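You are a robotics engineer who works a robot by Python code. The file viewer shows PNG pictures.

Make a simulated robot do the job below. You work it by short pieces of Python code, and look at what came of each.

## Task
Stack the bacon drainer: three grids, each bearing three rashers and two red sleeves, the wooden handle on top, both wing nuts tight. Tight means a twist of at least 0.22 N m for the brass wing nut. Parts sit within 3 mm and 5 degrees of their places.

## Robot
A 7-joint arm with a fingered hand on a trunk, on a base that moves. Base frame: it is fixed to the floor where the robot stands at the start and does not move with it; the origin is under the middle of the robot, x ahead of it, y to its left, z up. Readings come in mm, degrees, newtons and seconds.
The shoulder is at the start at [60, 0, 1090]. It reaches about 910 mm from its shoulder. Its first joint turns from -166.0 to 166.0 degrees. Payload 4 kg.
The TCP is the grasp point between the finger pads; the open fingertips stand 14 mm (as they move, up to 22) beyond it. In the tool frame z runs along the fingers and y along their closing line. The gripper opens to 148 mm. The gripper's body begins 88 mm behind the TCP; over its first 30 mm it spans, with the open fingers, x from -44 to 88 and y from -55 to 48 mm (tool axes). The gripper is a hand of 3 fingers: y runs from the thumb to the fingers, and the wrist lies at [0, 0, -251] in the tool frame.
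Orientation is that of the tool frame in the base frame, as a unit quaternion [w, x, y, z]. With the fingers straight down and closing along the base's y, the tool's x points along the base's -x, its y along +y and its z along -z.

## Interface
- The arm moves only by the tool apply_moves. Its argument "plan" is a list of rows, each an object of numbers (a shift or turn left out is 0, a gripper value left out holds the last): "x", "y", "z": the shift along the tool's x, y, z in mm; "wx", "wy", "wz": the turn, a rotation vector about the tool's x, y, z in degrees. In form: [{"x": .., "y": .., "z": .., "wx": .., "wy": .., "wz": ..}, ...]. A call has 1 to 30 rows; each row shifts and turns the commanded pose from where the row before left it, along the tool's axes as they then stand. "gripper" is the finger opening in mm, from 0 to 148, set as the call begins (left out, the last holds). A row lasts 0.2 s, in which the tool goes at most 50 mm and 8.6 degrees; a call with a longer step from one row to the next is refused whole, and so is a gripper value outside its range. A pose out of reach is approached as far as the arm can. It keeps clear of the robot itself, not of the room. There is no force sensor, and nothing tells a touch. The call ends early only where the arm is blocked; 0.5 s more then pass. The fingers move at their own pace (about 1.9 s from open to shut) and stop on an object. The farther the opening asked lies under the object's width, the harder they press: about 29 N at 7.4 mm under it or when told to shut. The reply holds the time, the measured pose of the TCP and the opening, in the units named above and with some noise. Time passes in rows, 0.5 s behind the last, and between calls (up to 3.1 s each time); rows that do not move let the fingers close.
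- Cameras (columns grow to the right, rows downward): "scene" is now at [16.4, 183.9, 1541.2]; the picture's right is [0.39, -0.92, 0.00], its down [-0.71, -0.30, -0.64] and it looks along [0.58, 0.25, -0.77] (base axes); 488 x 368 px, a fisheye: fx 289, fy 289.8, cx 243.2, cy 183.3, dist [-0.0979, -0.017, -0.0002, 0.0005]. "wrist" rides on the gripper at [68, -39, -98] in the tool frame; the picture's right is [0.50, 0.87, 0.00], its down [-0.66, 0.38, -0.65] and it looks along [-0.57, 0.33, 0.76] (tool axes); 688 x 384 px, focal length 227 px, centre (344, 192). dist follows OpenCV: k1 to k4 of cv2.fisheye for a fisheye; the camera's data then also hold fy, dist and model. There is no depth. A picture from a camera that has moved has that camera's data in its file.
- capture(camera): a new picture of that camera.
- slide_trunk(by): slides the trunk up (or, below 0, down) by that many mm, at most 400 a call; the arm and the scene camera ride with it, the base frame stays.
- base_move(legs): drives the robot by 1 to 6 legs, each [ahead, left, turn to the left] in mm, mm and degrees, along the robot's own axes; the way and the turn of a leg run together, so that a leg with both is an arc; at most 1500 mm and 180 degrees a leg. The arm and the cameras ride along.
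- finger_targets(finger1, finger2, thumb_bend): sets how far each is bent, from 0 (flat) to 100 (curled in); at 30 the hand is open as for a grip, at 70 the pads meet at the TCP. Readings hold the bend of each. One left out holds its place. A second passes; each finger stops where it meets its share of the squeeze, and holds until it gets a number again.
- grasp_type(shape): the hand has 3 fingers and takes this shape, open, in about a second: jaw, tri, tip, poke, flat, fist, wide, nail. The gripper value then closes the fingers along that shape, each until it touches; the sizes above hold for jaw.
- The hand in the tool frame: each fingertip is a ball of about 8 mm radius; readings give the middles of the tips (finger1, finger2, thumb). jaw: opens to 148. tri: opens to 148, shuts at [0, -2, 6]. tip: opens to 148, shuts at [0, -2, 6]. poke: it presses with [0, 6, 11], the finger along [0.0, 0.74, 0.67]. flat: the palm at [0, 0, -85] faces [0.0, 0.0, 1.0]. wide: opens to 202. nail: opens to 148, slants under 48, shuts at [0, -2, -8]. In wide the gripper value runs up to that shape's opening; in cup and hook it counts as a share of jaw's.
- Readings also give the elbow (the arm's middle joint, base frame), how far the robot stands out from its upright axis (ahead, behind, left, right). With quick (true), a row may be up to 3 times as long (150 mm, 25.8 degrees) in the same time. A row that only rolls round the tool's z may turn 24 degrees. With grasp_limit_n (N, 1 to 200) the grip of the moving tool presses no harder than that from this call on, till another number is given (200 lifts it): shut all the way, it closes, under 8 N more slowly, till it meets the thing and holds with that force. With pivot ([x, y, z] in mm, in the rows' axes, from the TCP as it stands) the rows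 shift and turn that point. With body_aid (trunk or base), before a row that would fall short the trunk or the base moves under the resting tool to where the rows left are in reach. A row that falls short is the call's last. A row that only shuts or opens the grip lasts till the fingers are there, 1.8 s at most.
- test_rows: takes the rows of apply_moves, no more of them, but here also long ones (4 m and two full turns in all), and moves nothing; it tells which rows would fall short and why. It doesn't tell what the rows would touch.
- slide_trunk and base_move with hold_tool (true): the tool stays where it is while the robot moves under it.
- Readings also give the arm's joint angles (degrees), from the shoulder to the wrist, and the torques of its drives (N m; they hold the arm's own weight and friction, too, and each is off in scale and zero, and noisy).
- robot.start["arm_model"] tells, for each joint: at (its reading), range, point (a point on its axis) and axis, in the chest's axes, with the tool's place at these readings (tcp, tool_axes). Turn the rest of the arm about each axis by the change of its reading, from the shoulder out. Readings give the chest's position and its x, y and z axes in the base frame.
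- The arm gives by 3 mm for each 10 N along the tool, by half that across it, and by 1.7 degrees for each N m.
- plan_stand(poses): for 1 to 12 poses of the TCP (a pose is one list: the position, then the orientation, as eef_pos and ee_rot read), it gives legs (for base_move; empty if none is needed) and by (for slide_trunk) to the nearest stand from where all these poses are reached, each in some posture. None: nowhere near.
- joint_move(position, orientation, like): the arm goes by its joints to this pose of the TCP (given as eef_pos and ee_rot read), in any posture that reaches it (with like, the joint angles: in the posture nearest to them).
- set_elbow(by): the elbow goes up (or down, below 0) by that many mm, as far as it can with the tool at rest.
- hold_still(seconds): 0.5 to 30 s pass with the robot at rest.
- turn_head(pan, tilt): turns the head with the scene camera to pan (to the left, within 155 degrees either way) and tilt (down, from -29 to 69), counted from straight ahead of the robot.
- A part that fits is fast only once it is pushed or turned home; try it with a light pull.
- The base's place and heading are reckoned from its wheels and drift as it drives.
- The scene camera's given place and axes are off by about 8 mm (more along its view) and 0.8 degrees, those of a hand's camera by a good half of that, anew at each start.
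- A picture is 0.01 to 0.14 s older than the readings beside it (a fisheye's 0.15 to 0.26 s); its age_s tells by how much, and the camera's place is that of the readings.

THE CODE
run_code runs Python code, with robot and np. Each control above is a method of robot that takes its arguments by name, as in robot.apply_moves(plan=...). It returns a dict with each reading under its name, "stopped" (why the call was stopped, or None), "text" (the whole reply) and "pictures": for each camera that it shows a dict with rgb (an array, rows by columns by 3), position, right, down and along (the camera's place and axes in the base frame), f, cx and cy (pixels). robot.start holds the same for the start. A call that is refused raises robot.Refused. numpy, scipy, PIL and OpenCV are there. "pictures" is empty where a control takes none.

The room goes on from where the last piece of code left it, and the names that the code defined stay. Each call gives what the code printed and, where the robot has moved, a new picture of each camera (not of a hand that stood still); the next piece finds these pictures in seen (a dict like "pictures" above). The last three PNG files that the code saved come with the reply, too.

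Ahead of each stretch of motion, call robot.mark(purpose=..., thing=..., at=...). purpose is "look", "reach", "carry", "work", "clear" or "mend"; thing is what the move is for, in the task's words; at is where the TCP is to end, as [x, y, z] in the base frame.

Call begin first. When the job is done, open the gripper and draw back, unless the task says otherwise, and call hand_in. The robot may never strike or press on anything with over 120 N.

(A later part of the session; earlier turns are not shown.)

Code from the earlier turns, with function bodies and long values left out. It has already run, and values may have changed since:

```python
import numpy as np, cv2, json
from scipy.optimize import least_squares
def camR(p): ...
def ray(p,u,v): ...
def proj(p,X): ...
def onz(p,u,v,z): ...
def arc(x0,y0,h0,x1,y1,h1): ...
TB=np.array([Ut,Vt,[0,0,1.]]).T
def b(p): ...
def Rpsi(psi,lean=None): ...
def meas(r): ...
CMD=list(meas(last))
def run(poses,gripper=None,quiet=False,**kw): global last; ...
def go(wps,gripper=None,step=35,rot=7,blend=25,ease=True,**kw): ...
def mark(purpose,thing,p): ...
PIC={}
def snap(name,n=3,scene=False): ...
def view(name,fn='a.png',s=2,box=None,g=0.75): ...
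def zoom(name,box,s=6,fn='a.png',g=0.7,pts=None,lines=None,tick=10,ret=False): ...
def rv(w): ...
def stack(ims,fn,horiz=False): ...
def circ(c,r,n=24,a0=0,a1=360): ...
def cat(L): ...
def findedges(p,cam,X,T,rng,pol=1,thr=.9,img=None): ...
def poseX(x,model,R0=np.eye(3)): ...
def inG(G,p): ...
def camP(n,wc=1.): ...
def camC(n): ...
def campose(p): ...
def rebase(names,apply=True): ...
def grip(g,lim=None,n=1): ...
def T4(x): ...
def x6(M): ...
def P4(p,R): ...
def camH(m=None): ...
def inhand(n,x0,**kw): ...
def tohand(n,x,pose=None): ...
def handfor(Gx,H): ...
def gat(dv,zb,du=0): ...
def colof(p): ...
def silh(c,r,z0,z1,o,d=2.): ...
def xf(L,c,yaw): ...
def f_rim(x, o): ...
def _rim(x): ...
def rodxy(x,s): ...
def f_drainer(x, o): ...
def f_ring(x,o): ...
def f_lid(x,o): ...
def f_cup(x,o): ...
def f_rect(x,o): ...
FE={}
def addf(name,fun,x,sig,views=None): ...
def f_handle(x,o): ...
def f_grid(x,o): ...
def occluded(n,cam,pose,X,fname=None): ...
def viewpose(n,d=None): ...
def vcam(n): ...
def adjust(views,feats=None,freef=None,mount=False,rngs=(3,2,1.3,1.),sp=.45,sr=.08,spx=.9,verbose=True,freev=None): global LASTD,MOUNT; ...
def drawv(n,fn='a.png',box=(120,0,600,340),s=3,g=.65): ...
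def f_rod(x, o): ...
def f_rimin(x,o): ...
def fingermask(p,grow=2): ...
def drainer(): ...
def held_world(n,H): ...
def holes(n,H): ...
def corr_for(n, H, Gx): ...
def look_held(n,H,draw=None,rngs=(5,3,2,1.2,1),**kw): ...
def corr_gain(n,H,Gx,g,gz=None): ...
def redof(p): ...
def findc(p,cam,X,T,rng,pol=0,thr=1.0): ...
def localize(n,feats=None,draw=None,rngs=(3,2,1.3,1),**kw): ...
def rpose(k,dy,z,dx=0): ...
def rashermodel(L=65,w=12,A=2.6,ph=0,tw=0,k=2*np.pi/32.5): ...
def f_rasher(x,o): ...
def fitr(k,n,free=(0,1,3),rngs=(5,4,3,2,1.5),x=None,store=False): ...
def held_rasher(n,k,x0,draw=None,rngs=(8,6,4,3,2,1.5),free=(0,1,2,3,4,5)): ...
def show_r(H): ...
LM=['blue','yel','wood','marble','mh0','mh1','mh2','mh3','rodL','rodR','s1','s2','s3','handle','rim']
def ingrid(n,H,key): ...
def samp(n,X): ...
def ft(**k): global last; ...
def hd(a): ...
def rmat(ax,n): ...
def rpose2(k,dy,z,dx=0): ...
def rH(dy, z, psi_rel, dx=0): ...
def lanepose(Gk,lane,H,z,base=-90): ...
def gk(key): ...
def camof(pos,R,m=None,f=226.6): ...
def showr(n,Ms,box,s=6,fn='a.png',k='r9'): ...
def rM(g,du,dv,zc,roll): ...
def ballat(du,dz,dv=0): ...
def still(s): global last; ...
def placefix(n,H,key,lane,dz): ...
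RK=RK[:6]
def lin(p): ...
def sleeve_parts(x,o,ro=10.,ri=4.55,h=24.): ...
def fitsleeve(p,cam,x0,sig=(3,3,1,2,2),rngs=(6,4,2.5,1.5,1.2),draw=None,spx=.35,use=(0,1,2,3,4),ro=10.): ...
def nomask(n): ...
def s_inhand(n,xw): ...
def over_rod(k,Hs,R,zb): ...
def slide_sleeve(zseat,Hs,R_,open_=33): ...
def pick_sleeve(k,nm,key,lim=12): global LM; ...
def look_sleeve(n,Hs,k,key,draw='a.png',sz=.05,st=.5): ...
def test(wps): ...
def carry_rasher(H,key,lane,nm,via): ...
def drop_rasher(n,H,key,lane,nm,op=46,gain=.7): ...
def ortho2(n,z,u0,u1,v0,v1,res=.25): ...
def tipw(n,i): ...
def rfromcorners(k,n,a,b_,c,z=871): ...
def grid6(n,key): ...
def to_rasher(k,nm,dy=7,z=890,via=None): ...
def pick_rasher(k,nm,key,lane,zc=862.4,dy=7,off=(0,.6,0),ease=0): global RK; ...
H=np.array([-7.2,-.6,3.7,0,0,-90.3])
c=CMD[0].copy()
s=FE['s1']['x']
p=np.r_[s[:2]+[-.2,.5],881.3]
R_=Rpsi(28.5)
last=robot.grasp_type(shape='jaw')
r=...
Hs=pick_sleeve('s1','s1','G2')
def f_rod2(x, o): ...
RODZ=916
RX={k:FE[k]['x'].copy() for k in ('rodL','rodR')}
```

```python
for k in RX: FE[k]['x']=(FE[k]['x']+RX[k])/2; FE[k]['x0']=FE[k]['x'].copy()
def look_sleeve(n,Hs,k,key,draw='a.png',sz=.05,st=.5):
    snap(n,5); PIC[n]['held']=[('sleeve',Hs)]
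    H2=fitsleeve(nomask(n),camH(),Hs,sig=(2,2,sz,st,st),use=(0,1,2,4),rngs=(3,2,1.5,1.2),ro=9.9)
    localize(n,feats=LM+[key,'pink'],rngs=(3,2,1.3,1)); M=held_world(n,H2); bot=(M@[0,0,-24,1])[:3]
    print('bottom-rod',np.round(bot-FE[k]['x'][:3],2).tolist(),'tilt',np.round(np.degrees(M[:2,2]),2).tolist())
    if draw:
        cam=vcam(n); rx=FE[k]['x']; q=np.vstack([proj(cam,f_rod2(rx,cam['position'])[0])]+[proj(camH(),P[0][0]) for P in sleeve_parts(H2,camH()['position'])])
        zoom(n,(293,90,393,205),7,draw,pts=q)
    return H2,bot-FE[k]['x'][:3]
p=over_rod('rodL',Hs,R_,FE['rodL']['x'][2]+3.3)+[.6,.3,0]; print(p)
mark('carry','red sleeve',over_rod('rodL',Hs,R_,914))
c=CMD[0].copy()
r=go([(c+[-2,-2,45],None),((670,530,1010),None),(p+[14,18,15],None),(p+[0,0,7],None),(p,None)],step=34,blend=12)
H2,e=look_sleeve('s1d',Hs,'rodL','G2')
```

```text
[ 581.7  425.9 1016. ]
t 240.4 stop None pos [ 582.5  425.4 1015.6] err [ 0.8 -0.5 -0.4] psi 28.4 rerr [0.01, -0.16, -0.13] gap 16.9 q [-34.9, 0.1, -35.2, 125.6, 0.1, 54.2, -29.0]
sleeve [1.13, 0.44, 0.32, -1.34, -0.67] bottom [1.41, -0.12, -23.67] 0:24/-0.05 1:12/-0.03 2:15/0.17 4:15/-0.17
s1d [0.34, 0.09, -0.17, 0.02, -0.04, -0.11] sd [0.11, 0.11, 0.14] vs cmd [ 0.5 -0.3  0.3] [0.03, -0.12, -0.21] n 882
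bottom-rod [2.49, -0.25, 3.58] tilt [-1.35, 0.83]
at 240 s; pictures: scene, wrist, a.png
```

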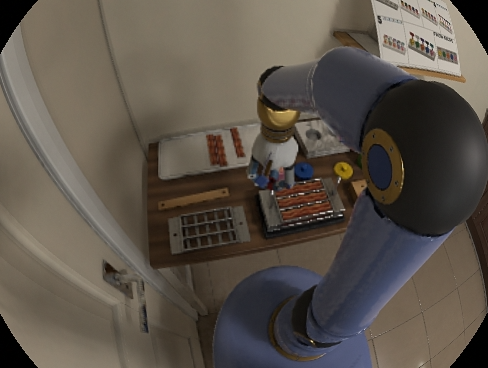

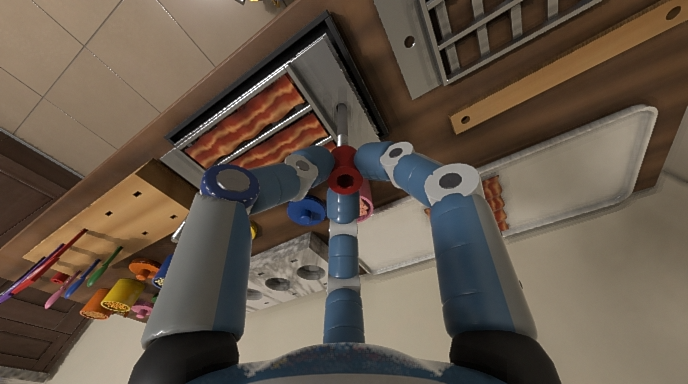

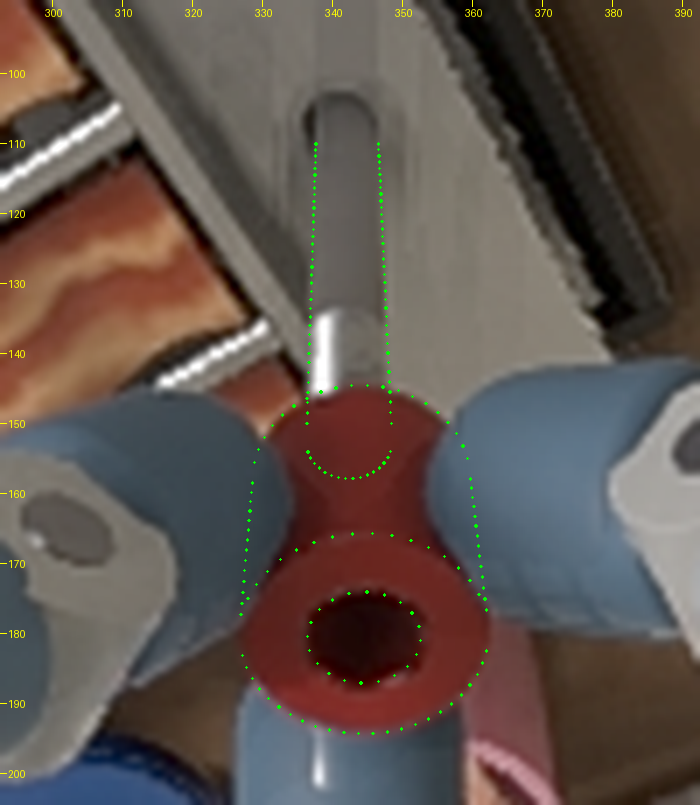

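```python
Hs=H2.copy()
r=run([(CMD[0]+[-1.7,.15,-2.2],R_)])
H2,e=look_sleeve('s1e',Hs,'rodL','G2')
```

```text
t 241.0 stop None pos [ 580.7  423.4 1014.7] err [ 0.8 -2.7  0.9] psi 28.4 rerr [-0.08, -0.08, -0.13] gap 16.9 q [-34.9, 0.0, -35.2, 125.9, -0.1, 54.0, -28.9]
sleeve [1.13, 0.48, 0.32, -1.51, -0.75] bottom [1.45, -0.15, -23.67] 0:24/-0.00 1:11/0.12 2:16/0.26 4:14/-0.06
s1e [0.28, 0.45, 0.41, 0.01, -0.03, -0.11] sd [0.11, 0.11, 0.14] vs cmd [ 0.7 -1.1  1.1] [-0.04, -0.11, -0.24] n 895
bottom-rod [1.08, -0.95, 2.2] tilt [-1.49, 1.02]
at 241 s; pictures: scene, wrist, a.png
```

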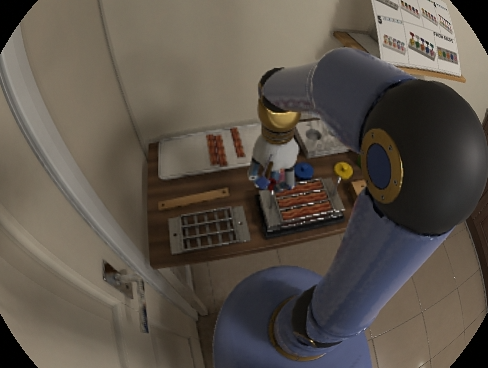

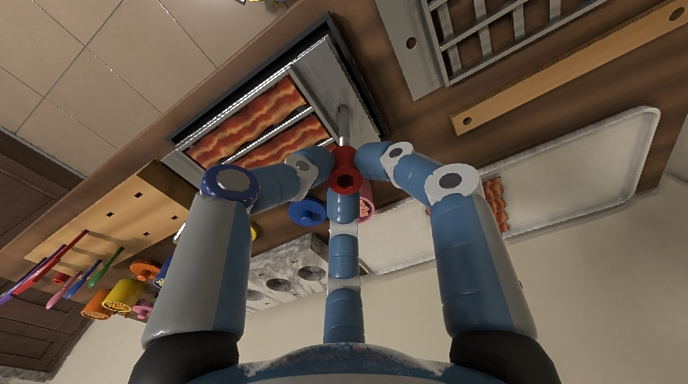

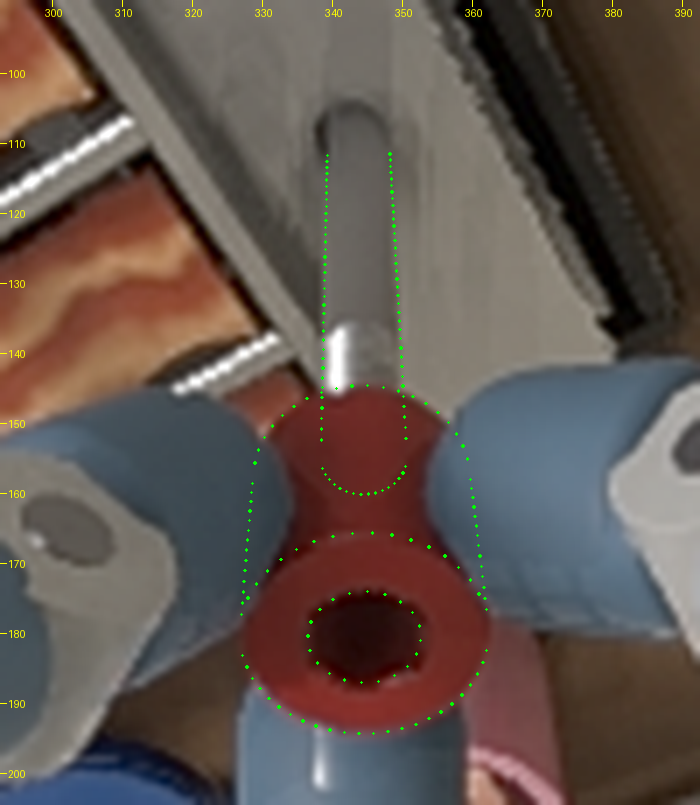

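```python
r=run([(CMD[0]+[-.8,.45,-1.1],R_)])
H2,e=look_sleeve('s1f',Hs,'rodL','G2')
```

```text
t 241.3 stop None pos [ 580.8  425.8 1013.3] err [ 1.7 -0.7  0.6] psi 28.4 rerr [-0.08, -0.08, -0.13] gap 16.9 q [-34.9, -0.1, -35.2, 126.2, -0.1, 53.7, -28.8]
sleeve [1.13, 0.48, 0.32, -1.49, -0.7] bottom [1.42, -0.14, -23.67] 0:24/0.01 1:11/0.12 2:16/0.24 4:13/0.04
s1f [-0.03, -0.1, 0.19, -0.02, -0.02, -0.13] sd [0.11, 0.1, 0.14] vs cmd [ 0.7 -1.3  1. ] [-0.05, -0.09, -0.24] n 887
bottom-rod [0.24, -0.65, 1.0] tilt [-1.41, 1.03]
at 241 s; pictures: scene, wrist, a.png
```

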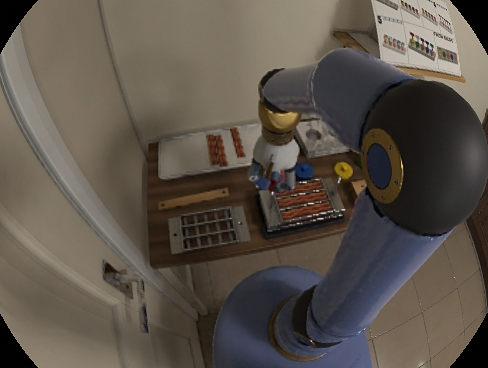

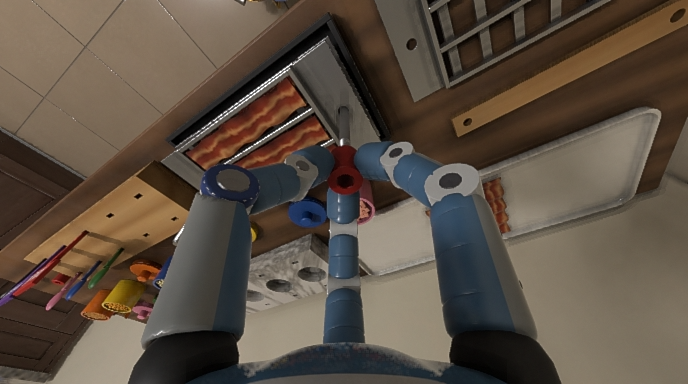

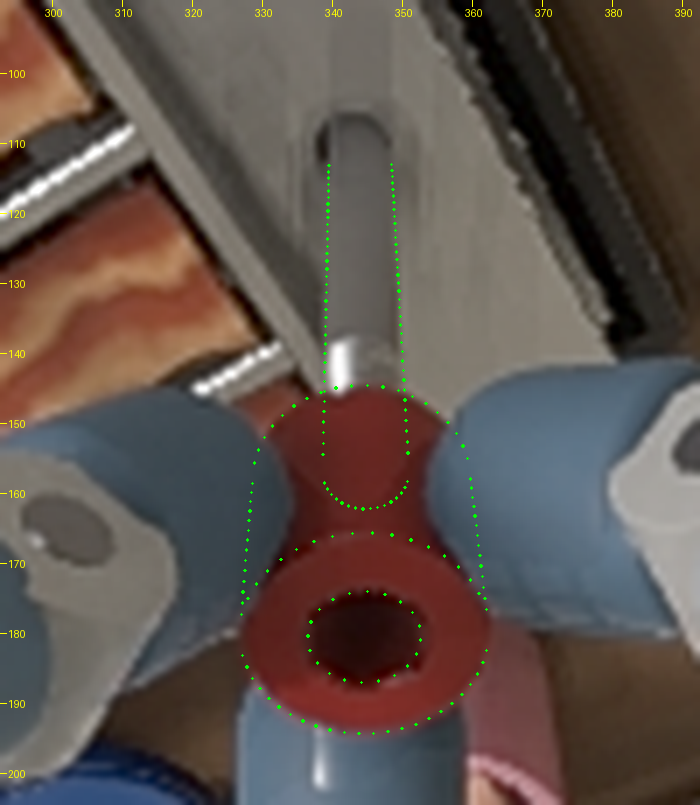

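```python
r=run([(CMD[0]+[0,.25,-2.5],R_),(CMD[0]+[0,.25,-5.5],R_)]); print(r['fingertips'],r['joint torques'])
H2,e=look_sleeve('s1g',Hs,'rodL','G2')
```

```text
t 242.0 stop None pos [ 578.5  426.8 1010.1] err [-0.6  0.1  2.9] psi 28.4 rerr [-0.08, -0.08, -0.13] gap 17.0 q [-34.9, 0.2, -35.0, 126.7, 0.1, 53.1, -28.7]
[[13.9, 7.6, 4.5], [-10.7, 6.0, 4.2], [0.0, -13.9, 4.7]] [0.16, -4.35, 0.11, -4.22, -0.06, -0.1, 0.05]
sleeve [1.2, 0.36, 0.32, -3.22, -1.12] bottom [1.67, -0.99, -23.64] 0:24/-0.05 1:11/-0.16 2:15/0.37 4:14/-0.11
s1g [0.49, 0.02, 0.68, -0.0, -0.06, -0.1] sd [0.11, 0.11, 0.14] vs cmd [-0.6  0.   3.3] [-0.03, -0.12, -0.24] n 834
bottom-rod [-0.44, 0.27, -2.19] tilt [-2.63, 2.33]
at 242 s; pictures: scene, wrist, a.png
```

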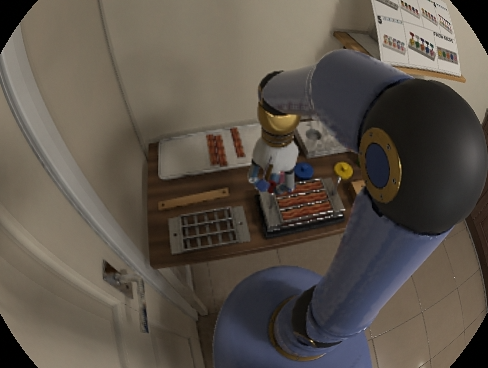

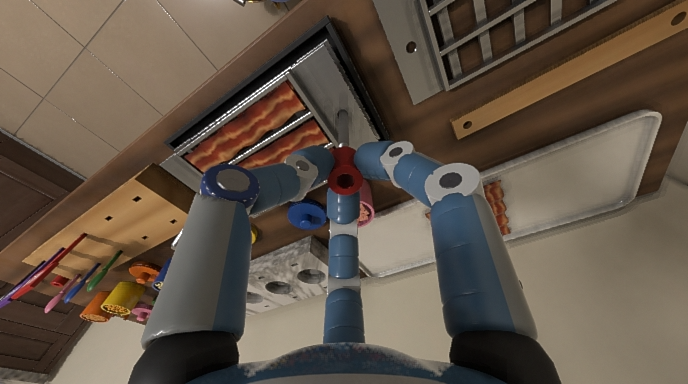

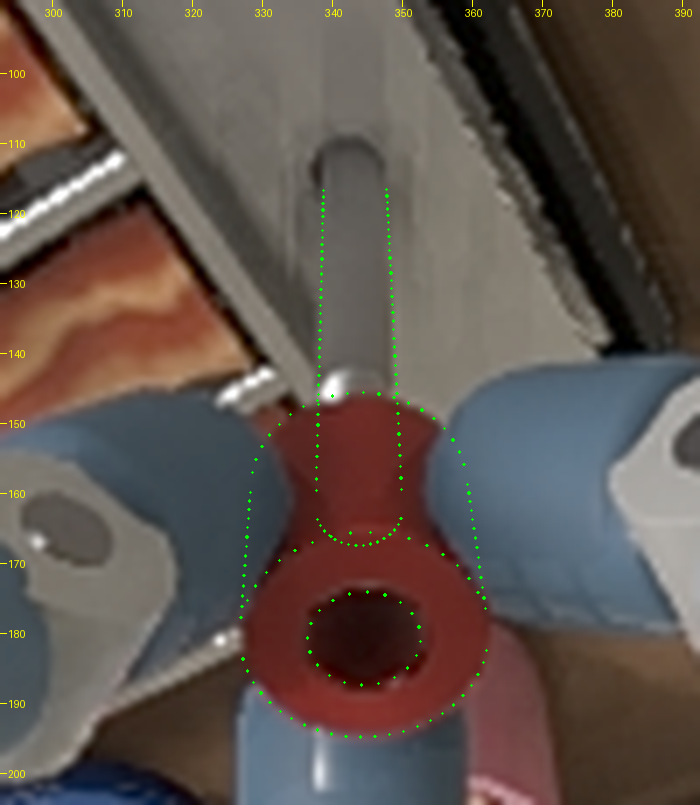

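```python
r=run([(CMD[0]+[.75,-.45,0],R_)]); print(r['fingertips'],r['joint torques'])
H2,e=look_sleeve('s1h',Hs,'rodL','G2')
```

```text
t 242.4 stop None pos [ 578.8  426.2 1010. ] err [-1.1 -0.   2.8] psi 28.4 rerr [-0.08, -0.08, -0.13] gap 17.2 q [-34.8, 0.2, -35.1, 126.6, 0.2, 53.1, -29.0]
[[14.9, 7.1, 5.4], [-10.9, 7.3, 4.0], [0.0, -13.9, 4.7]] [0.87, -3.42, -0.46, -4.61, -0.18, -0.17, -0.03]
sleeve [1.46, 0.48, 0.32, -2.52, -0.81] bottom [1.8, -0.57, -23.65] 0:24/-0.04 1:9/-0.30 2:14/0.68 4:13/-0.11
s1h [-0.39, 0.08, 0.93, 0.02, -0.05, -0.09] sd [0.1, 0.11, 0.14] vs cmd [-0.9 -0.1  3.2] [-0.0, -0.12, -0.22] n 853
bottom-rod [-0.1, 0.14, -2.27] tilt [-2.03, 1.84]
at 242 s; pictures: scene, wrist, a.png
```

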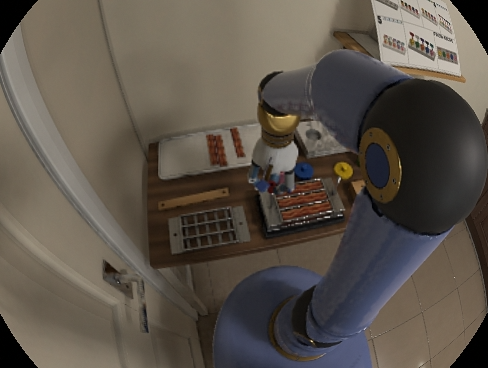

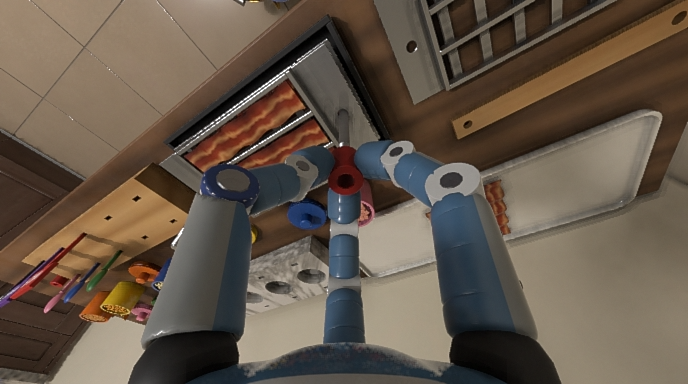

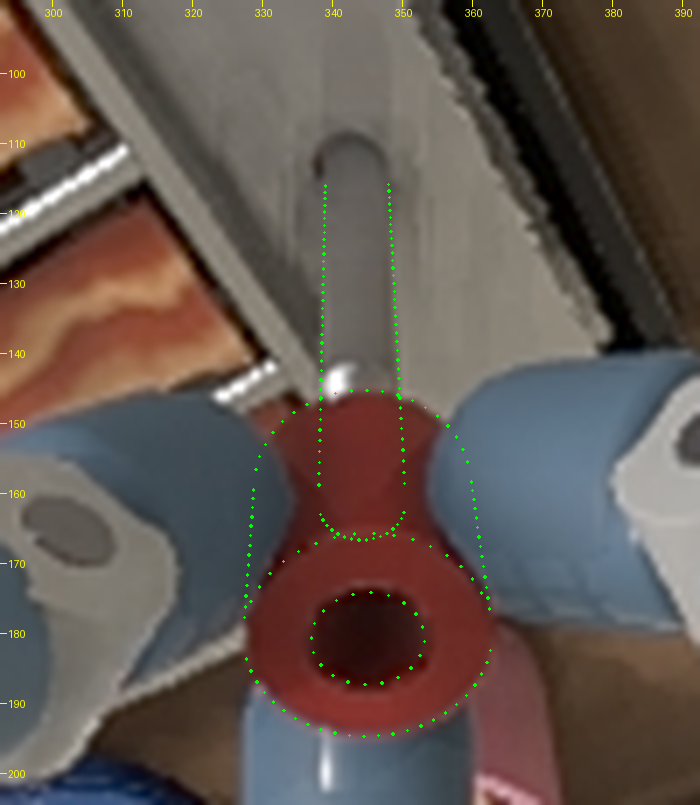

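```python
c=CMD[0].copy()
r=run([(c+[.2,-.1,1.8],R_),(c+[.6,-.4,1.8],R_),(c+[.6,-.4,0],R_),(c+[.6,-.4,-1.2],R_)]); print(r['fingertips'],r['joint torques'])
H2,e=look_sleeve('s1i',Hs,'rodL','G2')
```

```text
t 243.7 stop None pos [ 580.9  425.  1008.2] err [ 0.4 -0.9  2.2] psi 28.4 rerr [-0.08, -0.08, -0.13] gap 16.3 q [-34.6, 0.7, -35.2, 126.8, 0.5, 52.5, -29.4]
[[13.8, 8.4, 4.8], [-10.8, 7.0, 4.3], [0.0, -13.9, 4.7]] [-0.2, -5.93, 0.39, -5.99, -0.03, 0.11, 0.05]
sleeve [1.5, 0.65, 0.32, -1.85, -0.79] bottom [1.83, -0.13, -23.66] 0:24/-0.02 1:13/0.21 2:15/0.01 4:12/-0.18
s1i [-0.56, -0.09, -0.38, 0.01, 0.02, -0.15] sd [0.1, 0.1, 0.14] vs cmd [-0.7 -0.9  1.2] [-0.02, -0.06, -0.26] n 854
bottom-rod [0.53, -0.64, -5.45] tilt [-1.62, 1.28]
at 244 s; pictures: scene, wrist, a.png
```

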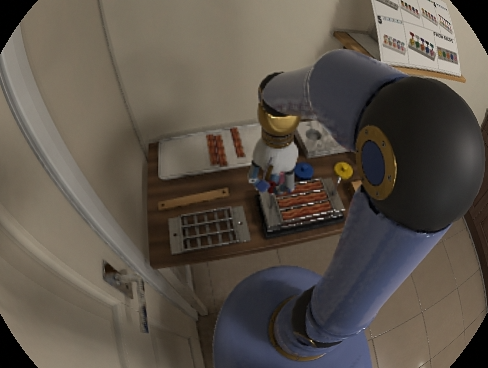

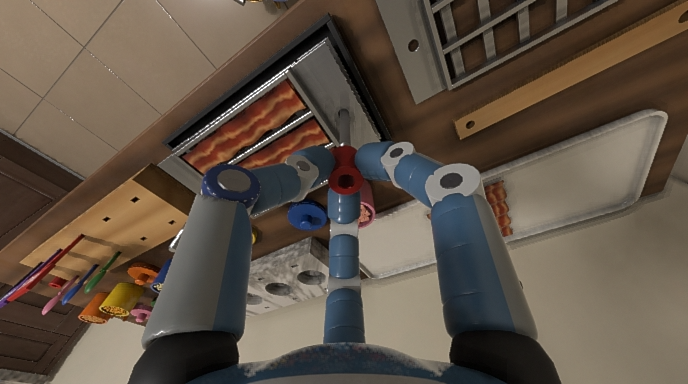

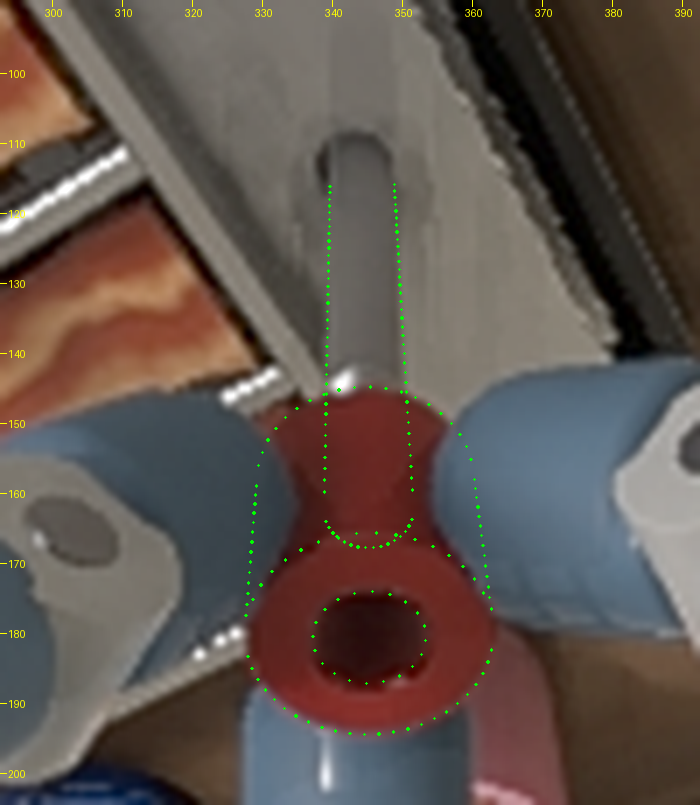

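```python
def slide_sleeve(zseat,Hs,R_,open_=33,d=(0,0)):
    c=CMD[0].copy(); z=zseat+24-Hs[2]+.3; z=max(z,907)
    r=go([(np.r_[c[:2]+d,z],R_)],step=16,blend=0); print(r['fingertips'],r['joint torques'])
    mark('clear','red sleeve',np.r_[c[:2],1015])
    r=grip(open_,12)
def check_sleeve(n,k,key,z):
    snap(n,3); localize(n,feats=LM+[key,'pink'])
    return fitsleeve(nomask(n),vcam(n),[*FE[k]['x'][:2],z,0,0,0],sig=(.2,.2,3,.2,.2),use=(0,1,2,4),ro=9.87,draw='a.png')
slide_sleeve(912.3,Hs,R_,d=(0,.3))
x=check_sleeve('s1j','rodL','G2',936.3)
snap('s1j',3,scene=True); view('s1js','b.png',2)
```

```text
t 245.4 stop None pos [579.7 425.1 938.2] err [-0.8 -1.1  1.9] psi 28.4 rerr [-0.08, -0.08, -0.13] gap 15.8 q [-31.2, 10.3, -33.8, 132.2, 8.9, 39.5, -37.6]
[[13.8, 8.4, 4.8], [-11.7, 6.9, 5.3], [0.0, -13.9, 4.7]] [0.03, -7.47, -0.53, -4.63, 0.07, -0.02, 0.04]
t 246.6 stop None pos [579.7 425.1 938.3] err [-0.8 -1.1  2. ] psi 28.4 rerr [-0.08, -0.08, -0.13] gap 32.1 q [-31.2, 10.3, -33.8, 132.2, 8.9, 39.5, -37.6]
tips [[21.0, 12.1, 5.7], [-21.6, 12.5, 6.0], [0.6, -24.4, 6.0]] [61.0, 61.0, 61.0]
s1j [0.36, -0.19, 0.03, -0.02, -0.01, -0.13] sd [0.07, 0.1, 0.12] vs cmd [-0.3 -1.1  1.6] [-0.06, -0.09, -0.24] n 671
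sleeve [581.0, 426.3, 935.39, -0.39, -0.64] bottom [581.27, 426.13, 911.39] 0:17/0.01 1:11/0.38 2:5/0.51 4:20/-0.20
at 247 s; pictures: scene, wrist, a.png, b.png
```

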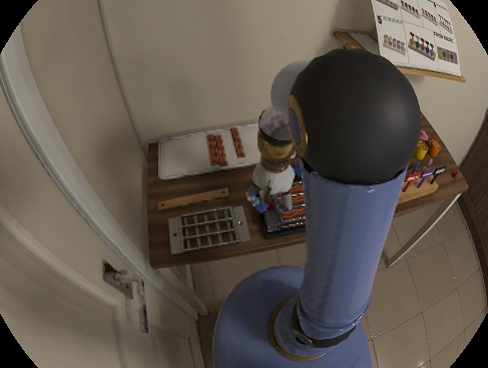

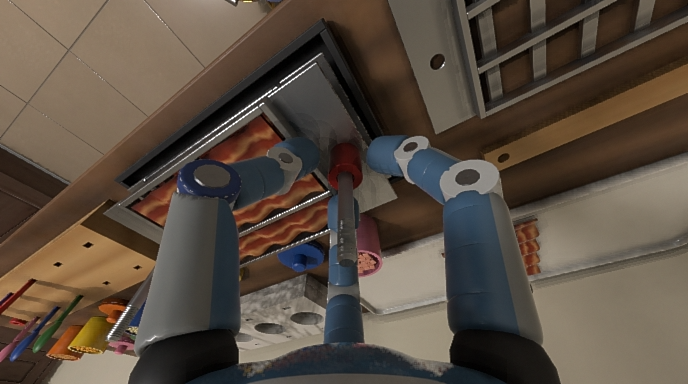

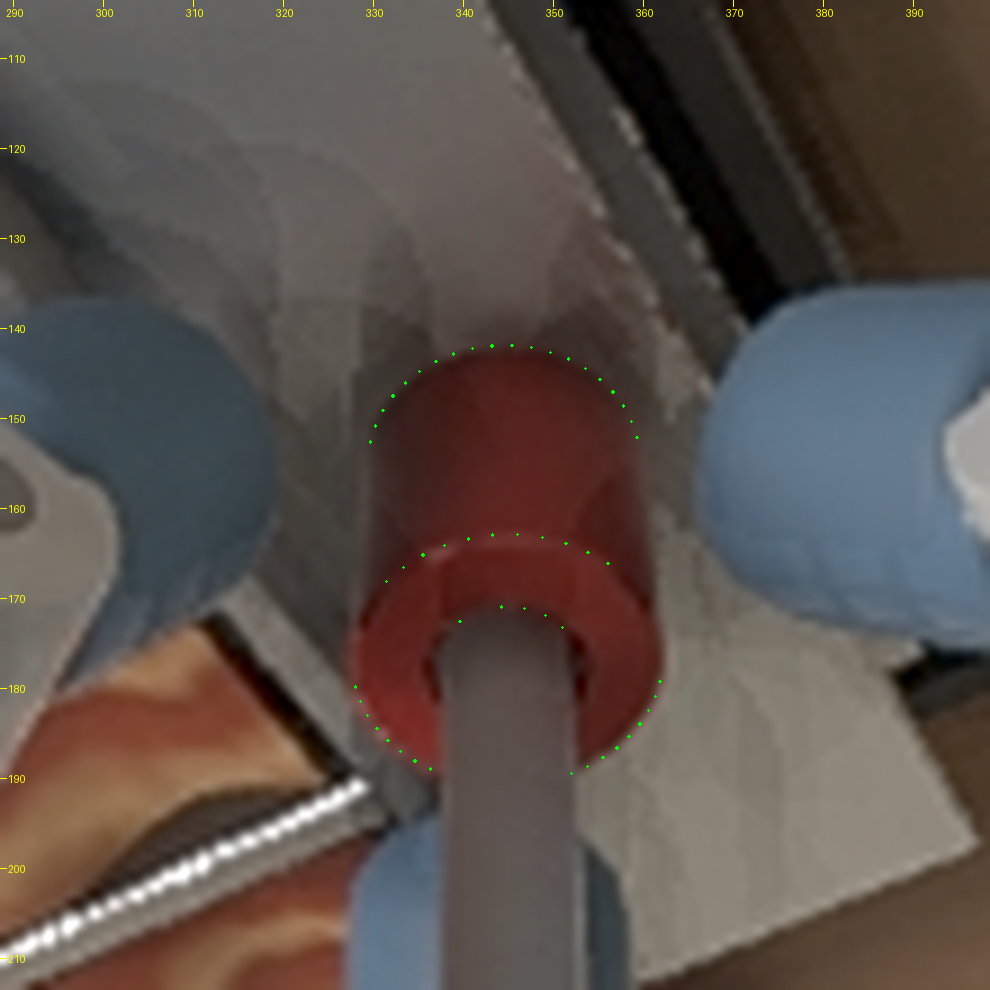

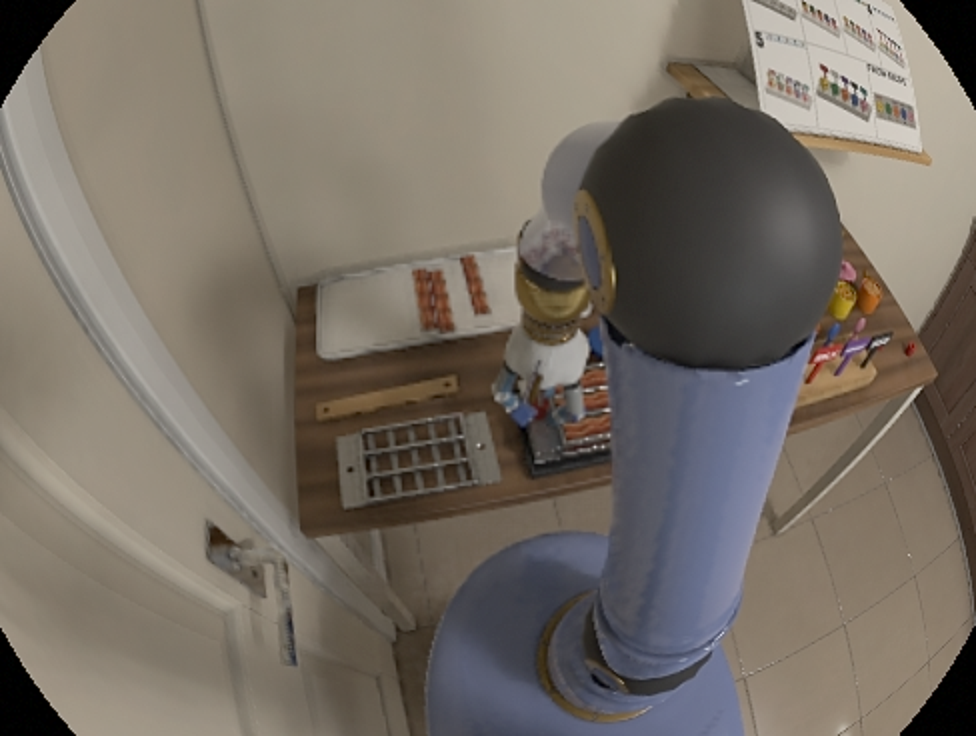

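```python
am=robot.start['arm_model']; print(am)
print([n for n in PIC if n.endswith('s')])
zoom('r7bs',(320,20,488,230),7,'a.png')
stack([zoom('s2d',(290,170,480,345),5,ret=True),zoom('s1d',(0,150,240,340),4,ret=True)],'b.png',True)
```

```text
{'at': [-55.03, -0.03, -10.71, 94.83, -0.03, 85.2, -45.7], 'range': [[-164.0, 164.0], [-84.0, 118.0], [-147.0, 147.0], [2.0, 147.0], [-164.0, 164.0], [-115.0, 115.0], [-172.0, 172.0]], 'point': [[60.0, -0.1, -161.7], [60.0, -0.1, 0.2], [60.0, -0.2, 101.2], [86.0, 25.2, 336.8], [162.0, 99.4, 364.5], [318.8, 252.5, 346.1], [318.8, 252.5, 276.1]], 'axis': [[0.0, 0.0001, -1.0], [-0.8194, 0.5732, 0.0001], [-0.0003, -0.0005, 1.0], [-0.6986, 0.7155, 0.0002], [0.713, 0.6962, -0.0837], [-0.6986, 0.7155, -0.0003], [0.0002, -0.0002, -1.0]], 'slides': [False, False, False, False, False, False, False], 'tcp': [318.9, 252.4, 95.4], 'tool_axes': [[-1.0, -0.0002, -0.0002], [-0.0002, 1.0, -0.0002], [0.0002, -0.0002, -1.0]]}
['a3s', 'k1s', 'r7bs', 'r7fs', 's1js']
at 247 s; pictures: a.png, b.png
```

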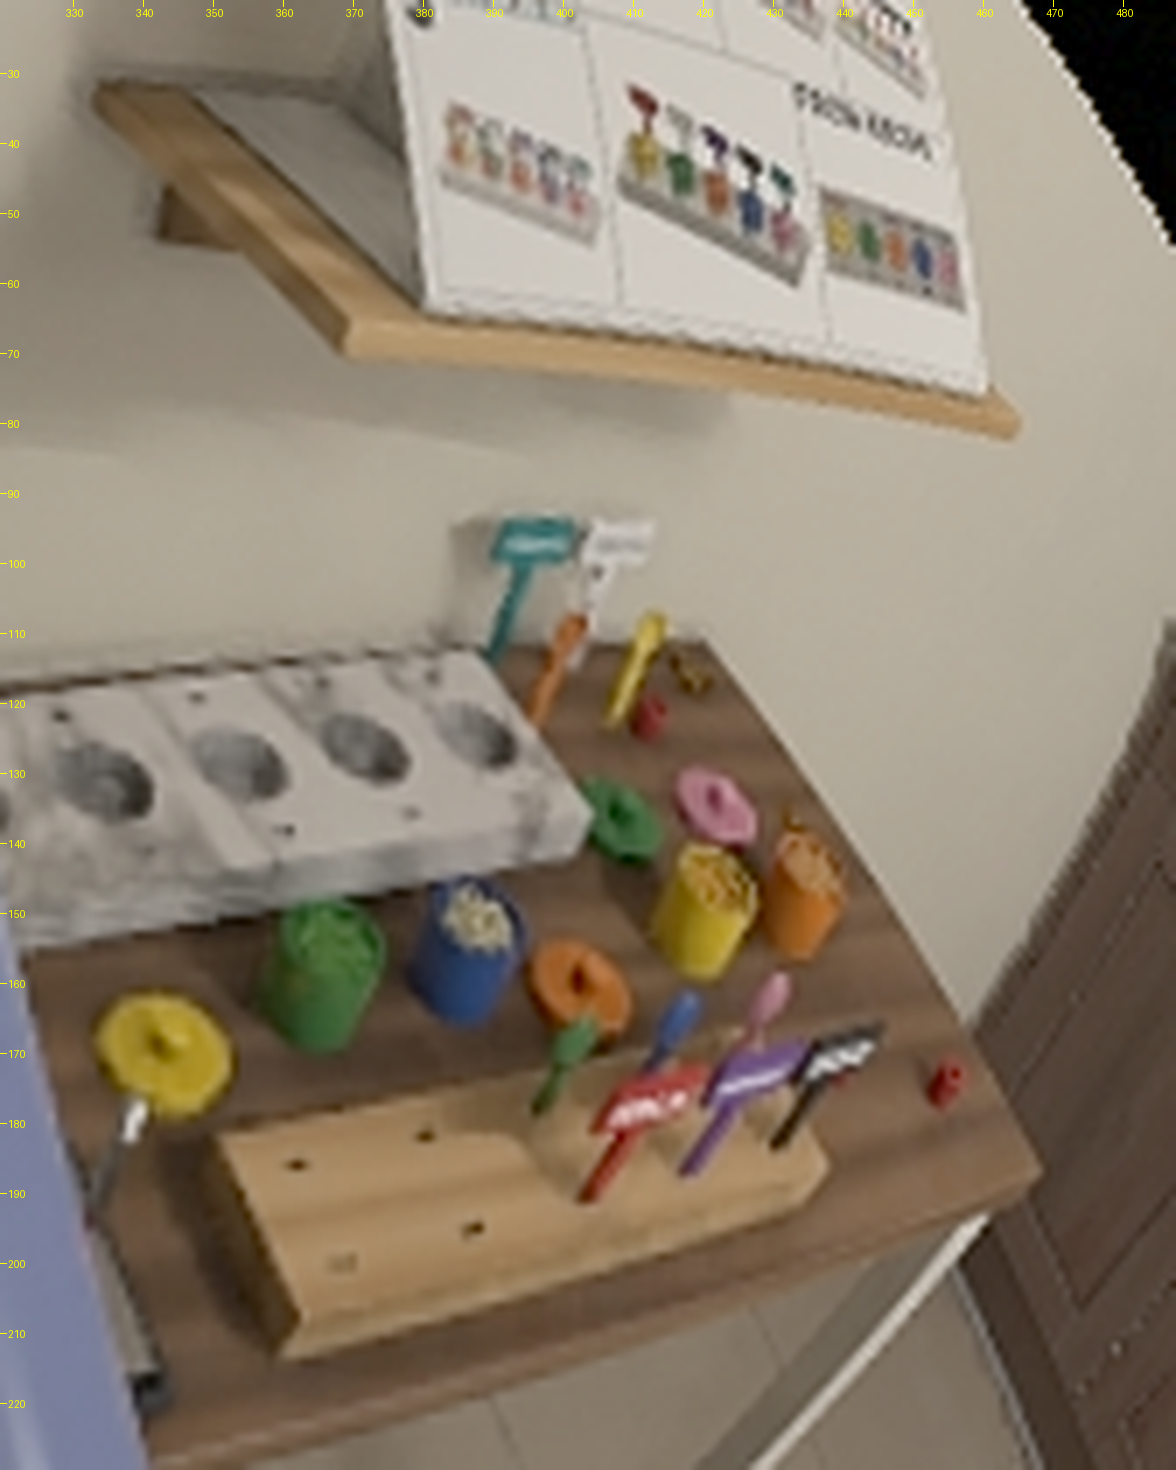

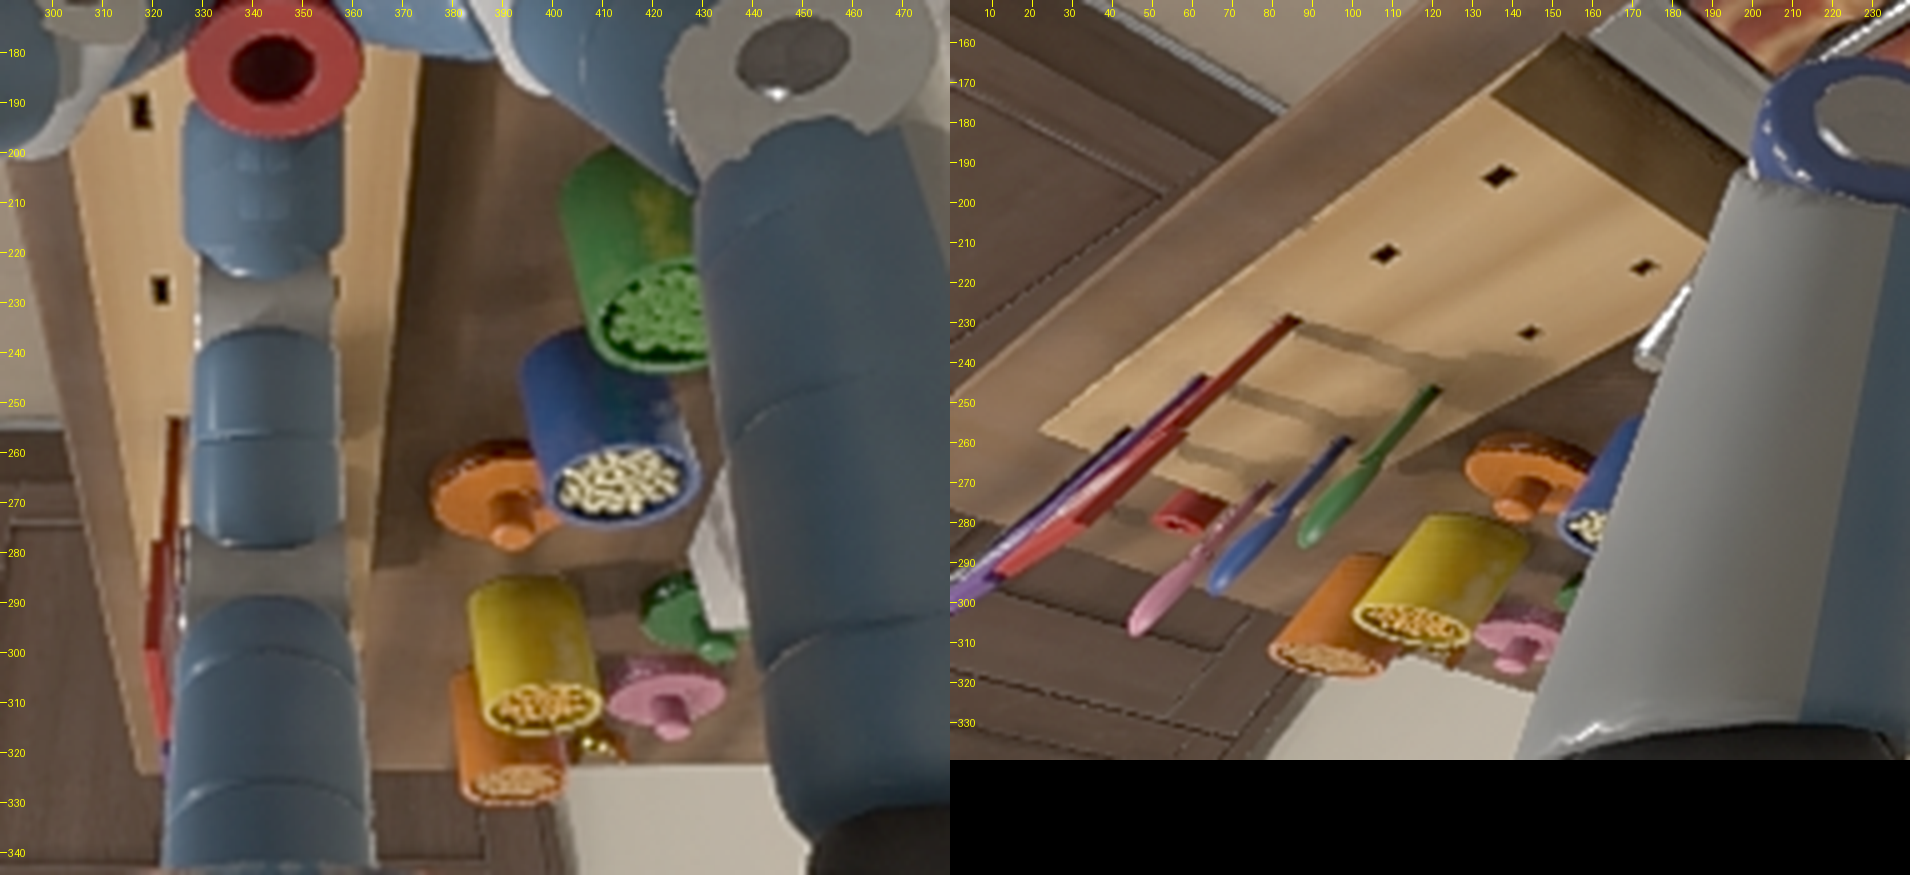

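```python
def zp(X,Y,o=(320,20),s=7): return (o[0]+X/s-.5,o[1]+Y/s-.5)
OB=[('r7bs',zp(105,780),(813.3,133,897.8)),('r7bs',zp(238,765),(813.2,53.2,897.8)),('r7bs',zp(365,750),(814.2,-27.5,897.7)),('r7bs',zp(165,1053),(675.5,157.8,871)),
 ('r7bs',zp(215,1133),(610.1,170,896.7)),('r7bs',zp(302,1320),(519.5,171.8,896.7)),('r7bs',zp(828,1165),(512.3,-173.5,896.7)),('r7bs',zp(595,815),(749.1,-153.4,897.7)),('r7bs',zp(475,652),(879.3,-153,897.7)),('r7bs',zp(138,1102),(577,250.4,989.3)),
 ('r7fs',(162.5,204.5),(676.9,705.9,868.5)),('r7fs',(223.2,192),(680.3,529.9,868.5)),('r7fs',(173.7,232.5),(578.9,679.5,876.4)),('r7fs',(239.7,221),(575.9,503.5,876.4)),
 ('r7fs',(187.8,180.4),(731.7,622.6,884.2)),('r7fs',(226,175.4),(722.8,512.2,884.2)),('r7fs',(255.2,180.1),(687.3,435.4,884.2)),('r7fs',(277.5,167),(700,367.9,910.6)),('r7fs',(271.3,189.3),(581,426.4,989))]
def scam(p,m=None,W=None):
    m=SM if m is None else m; Rc=camR(p); R2=Rc@rv(m[3:]); q=dict(p); q['position']=p['position']+Rc@m[:3]; q['right'],q['down'],q['along']=R2.T
    if W is not None:
        q['position']=W[:3,:3]@q['position']+W[:3,3]
        for k in ('right','down','along'): q[k]=W[:3,:3]@q[k]
    return q
f=lambda m:np.concatenate([proj(scam(PIC[n],m),X)[0]-uv for n,uv,X in OB]+[m/[10,10,10,1,1,1]*.4])
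s=least_squares(f,np.zeros(6),loss='soft_l1',f_scale=.5); SM=s.x; print(SM.round(2)); print(s.fun[:-6].reshape(-1,2).round(1).tolist())
sc=scam(PIC['r7bs'])
for nm,q,z in [('s5',(950,1072),884.2),('s6',(652,706),884.2),('s4?',(850,1078),872),('n1',(692,672),870),('n2',(793,822),878),('ycup',(718,875),910),('ocup',(810,862),910),('plid',(716,806),871),('glid',(620,820),871),('olid',(581,990),871),
  ('ysp',(612,725),860),('osp',(535,728),860),('tsign',(492,662),860),('wsign',(574,668),860),('corner far',(703,640),860),('corner near',(1042,1170),860),('redsign',(586,1198),897),('purp',(686,1172),897),('black',(777,1147),897),('gsp',(540,1110),897)]:
    print(nm,onz(sc,*zp(*q),z).round(0))
c1=vcam('s1d'); print('s4 wrist',onz(c1,(1176-950)/4-.5,150+521/4-.5,884.2))
c2=vcam('s2d'); print('n2 wrist',onz(c2,290+597/5-.5,170+745/5-.5,868),'ocup',onz(c2,290+512/5-.5,170+783/5-.5,910),'ycup',onz(c2,290+541/5-.5,170+709/5-.5,910),'plid',onz(c2,290+667/5-.5,170+692/5-.5,871))
```

```text
[-1.2 -9.9  4.5  0.6 -0.6  0.7]
[[-0.4, 0.3], [0.2, -0.0], [-0.2, -0.2], [-0.1, -0.5], [0.2, 0.7], [-0.3, 0.2], [0.8, 0.3], [-0.2, 0.0], [-0.1, -0.2], [-0.2, -0.2], [-0.2, 0.0], [-0.2, -0.1], [0.2, -0.0], [0.4, -0.0], [-0.1, -0.1], [0.1, 0.1], [0.2, 0.3], [0.4, -0.3], [-0.1, -0.2]]
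s5 [ 547. -337.  884.]
s6 [ 837. -282.  884.]
s4? [ 569. -256.  872.]
n1 [ 877. -365.  870.]
n2 [ 740. -345.  878.]
ycup [ 688. -204.  910.]
ocup [ 686. -291.  910.]
plid [ 765. -292.  871.]
glid [ 765. -202.  871.]
olid [661. -93. 871.]
ysp [ 847. -264.  860.]
osp [ 850. -198.  860.]
tsign [ 907. -203.  860.]
wsign [ 897. -268.  860.]
corner far [ 916. -417.  860.]
corner near [ 478. -414.  860.]
redsign [537.   0. 897.]
purp [535. -68. 897.]
black [ 533. -139.  897.]
gsp [586.  -1. 897.]
s4 wrist [ 578.1 -251.   884.2]
n2 wrist [ 740.4 -358.7  868. ] ocup [ 678.2 -288.   910. ] ycup [ 681.5 -200.2  910. ] plid [ 763.6 -282.5  871. ]
at 247 s; pictures: none, as the robot has not moved
```

```python
def height(cam,xy,uv):
    zs=np.arange(860,1400,.5); q=proj(cam,np.c_[np.tile(xy,(len(zs),1)),zs]); d=np.linalg.norm(q-uv,axis=1); return zs[d.argmin()],round(d.min(),1)
for nm,xy,q in [('red',(537,0),(668,1070)),('purp',(535,-68),(768,1046)),('black',(533,-139),(850,1028)),('gsp',(586,-1),(585,1020)),('ysp',(847,-264),(657,615)),('osp',(850,-198),(578,615)),('teal',(907,-203),(537,520)),('white',(897,-268),(622,522))]:
    print(nm,height(sc,xy,zp(*q)))
print('gsp wrist',height(c1,(586,-1),((1305-950)/4,150+545/4)),'pink sp',height(c1,(583,-140),((1135-950)/4,150+634/4)))
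# shelf: its back left corner lies on the wall plane
def onu(cam,uv,u): o,d=ray(cam,*uv); return o+d*(u-o[0])/d[0]
A_=onu(sc,zp(95,88),932); print('shelf back left top',A_.round(0),'front left top',onz(sc,*zp(352,320),A_[2]).round(0),'front right top',onz(sc,*zp(1020,418),A_[2]).round(0),'under',onu(sc,zp(97,105),932).round(0),'bracket',onu(sc,zp(160,235),932).round(0))
print(sc['position'], TB.T@np.array(last['chest position']))
ims=[]
for n in ('s3a','s1z','r3z'):
    q=proj(vcam(n),[847,-264,900])[0].astype(int); print(n,q)
    if 0<q[0]<688 and 0<q[1]<384: ims.append(zoom(n,(max(0,q[0]-50),min(284,q[1]-50),max(0,q[0]-50)+100,min(284,q[1]-50)+100),6,ret=True))
stack(ims,'a.png',True)
```

```text
red (np.float64(989.0), np.float64(0.2))
purp (np.float64(990.0), np.float64(0.2))
black (np.float64(986.5), np.float64(0.8))
gsp (np.float64(959.0), np.float64(1.0))
ysp (np.float64(949.0), np.float64(0.2))
osp (np.float64(948.0), np.float64(0.5))
teal (np.float64(970.0), np.float64(1.1))
white (np.float64(976.5), np.float64(1.1))
gsp wrist (np.float64(959.0), np.float64(2.9)) pink sp (np.float64(959.0), np.float64(2.9))
shelf back left top [ 932.  136. 1215.] front left top [ 734.  131. 1215.] front right top [ 724. -376. 1215.] under [ 932.  134. 1206.] bracket [ 932.   89. 1136.]
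[ 228.4  562.7 1536.8] [ 200.3  428.7 1089.1]
s3a [113 348]
s1z [264 354]
r3z [290 358]
at 247 s; pictures: a.png
```

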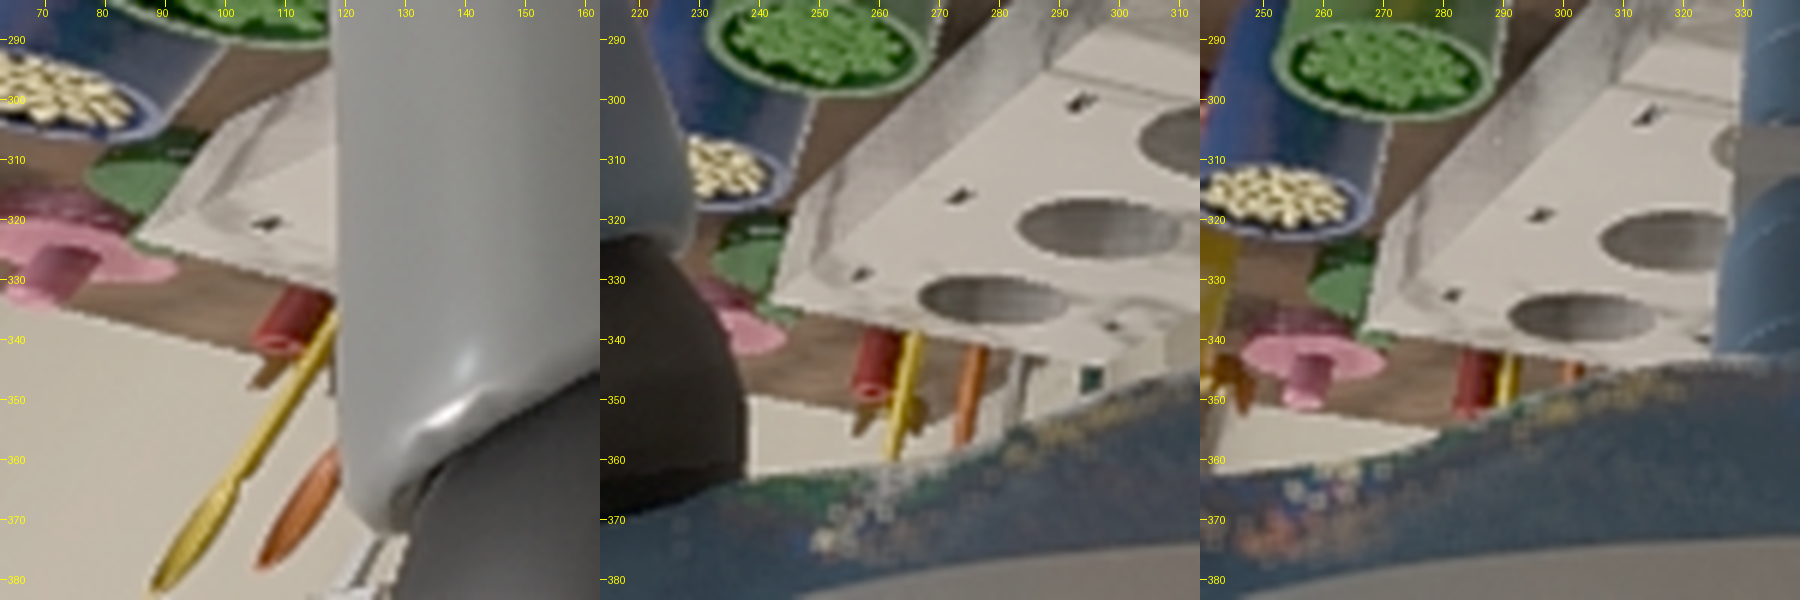

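```python
addf('L2',f_ring,[*FE['rodL']['x'][:2],936.2,10,4.5],[.3,.3,.3,.1,.1])
c=CMD[0].copy()
r=go([(np.r_[c[:2],1012],None),((600,410,1036),None)],step=28,blend=8)
print(last['robot x, y, heading'])
x0,y0,h0=last['robot x, y, heading']; tgt=b((250,222,0))
leg=arc(x0,y0,h0,tgt[0],tgt[1],h0); print(leg)
mark('reach','red sleeve',(577,-251,882))
last=robot.base_move(legs=[leg]); print(last['text'])
EPOCH=1; CMD[0],CMD[1]=meas(last)
snap('b1',4,scene=True); view('b1','a.png',2); view('b1s','b.png',2)
```

```text
t 248.0 stop None pos [ 599.9  410.  1037. ] err [-0.1  0.   1. ] psi 28.4 rerr [-0.08, -0.08, -0.13] gap 32.8 q [-31.7, 1.5, -35.1, 120.0, 1.0, 58.7, -32.5]
[14.3, 473.3, 22.7]
[52.211565374079456, -206.94564053956415, 0.0]
t: 250.0
eef_pos: [515.8, 447.1, 1037.8]
ee_rot: [0.001, 0.329, 0.944, 0.0]
finger_gap: 32.8
shape: jaw
bend: [61.0, 61.0, 61.0]
fingertips: [[21.0, 12.1, 5.7], [-21.6, 12.5, 6.0], [0.6, -24.4, 6.0]]
joint angles: [-31.7, 1.4, -35.1, 120.1, 0.9, 58.6, -32.4]
joint torques: [0.29, -6.01, -0.05, -6.12, -0.06, 0.04, 0.05]
elbow: [236.9, 350.7, 1426.1]
trunk travel left (down, up): [-524.0, 66.0]
robot x, y, heading: [141.9, 308.4, 23.1]
stands out: [459.0, 347.0, 324.0, 311.0]
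chest position: [141.6, 306.4, 1089.1]
chest axes: [[0.9203, 0.3912, 0.0], [-0.3912, 0.9203, -0.0002], [-0.0001, 0.0002, 1.0]]
head pan, tilt: [-12.0, 55.0]
at 250 s; pictures: scene, wrist, a.png, b.png
```

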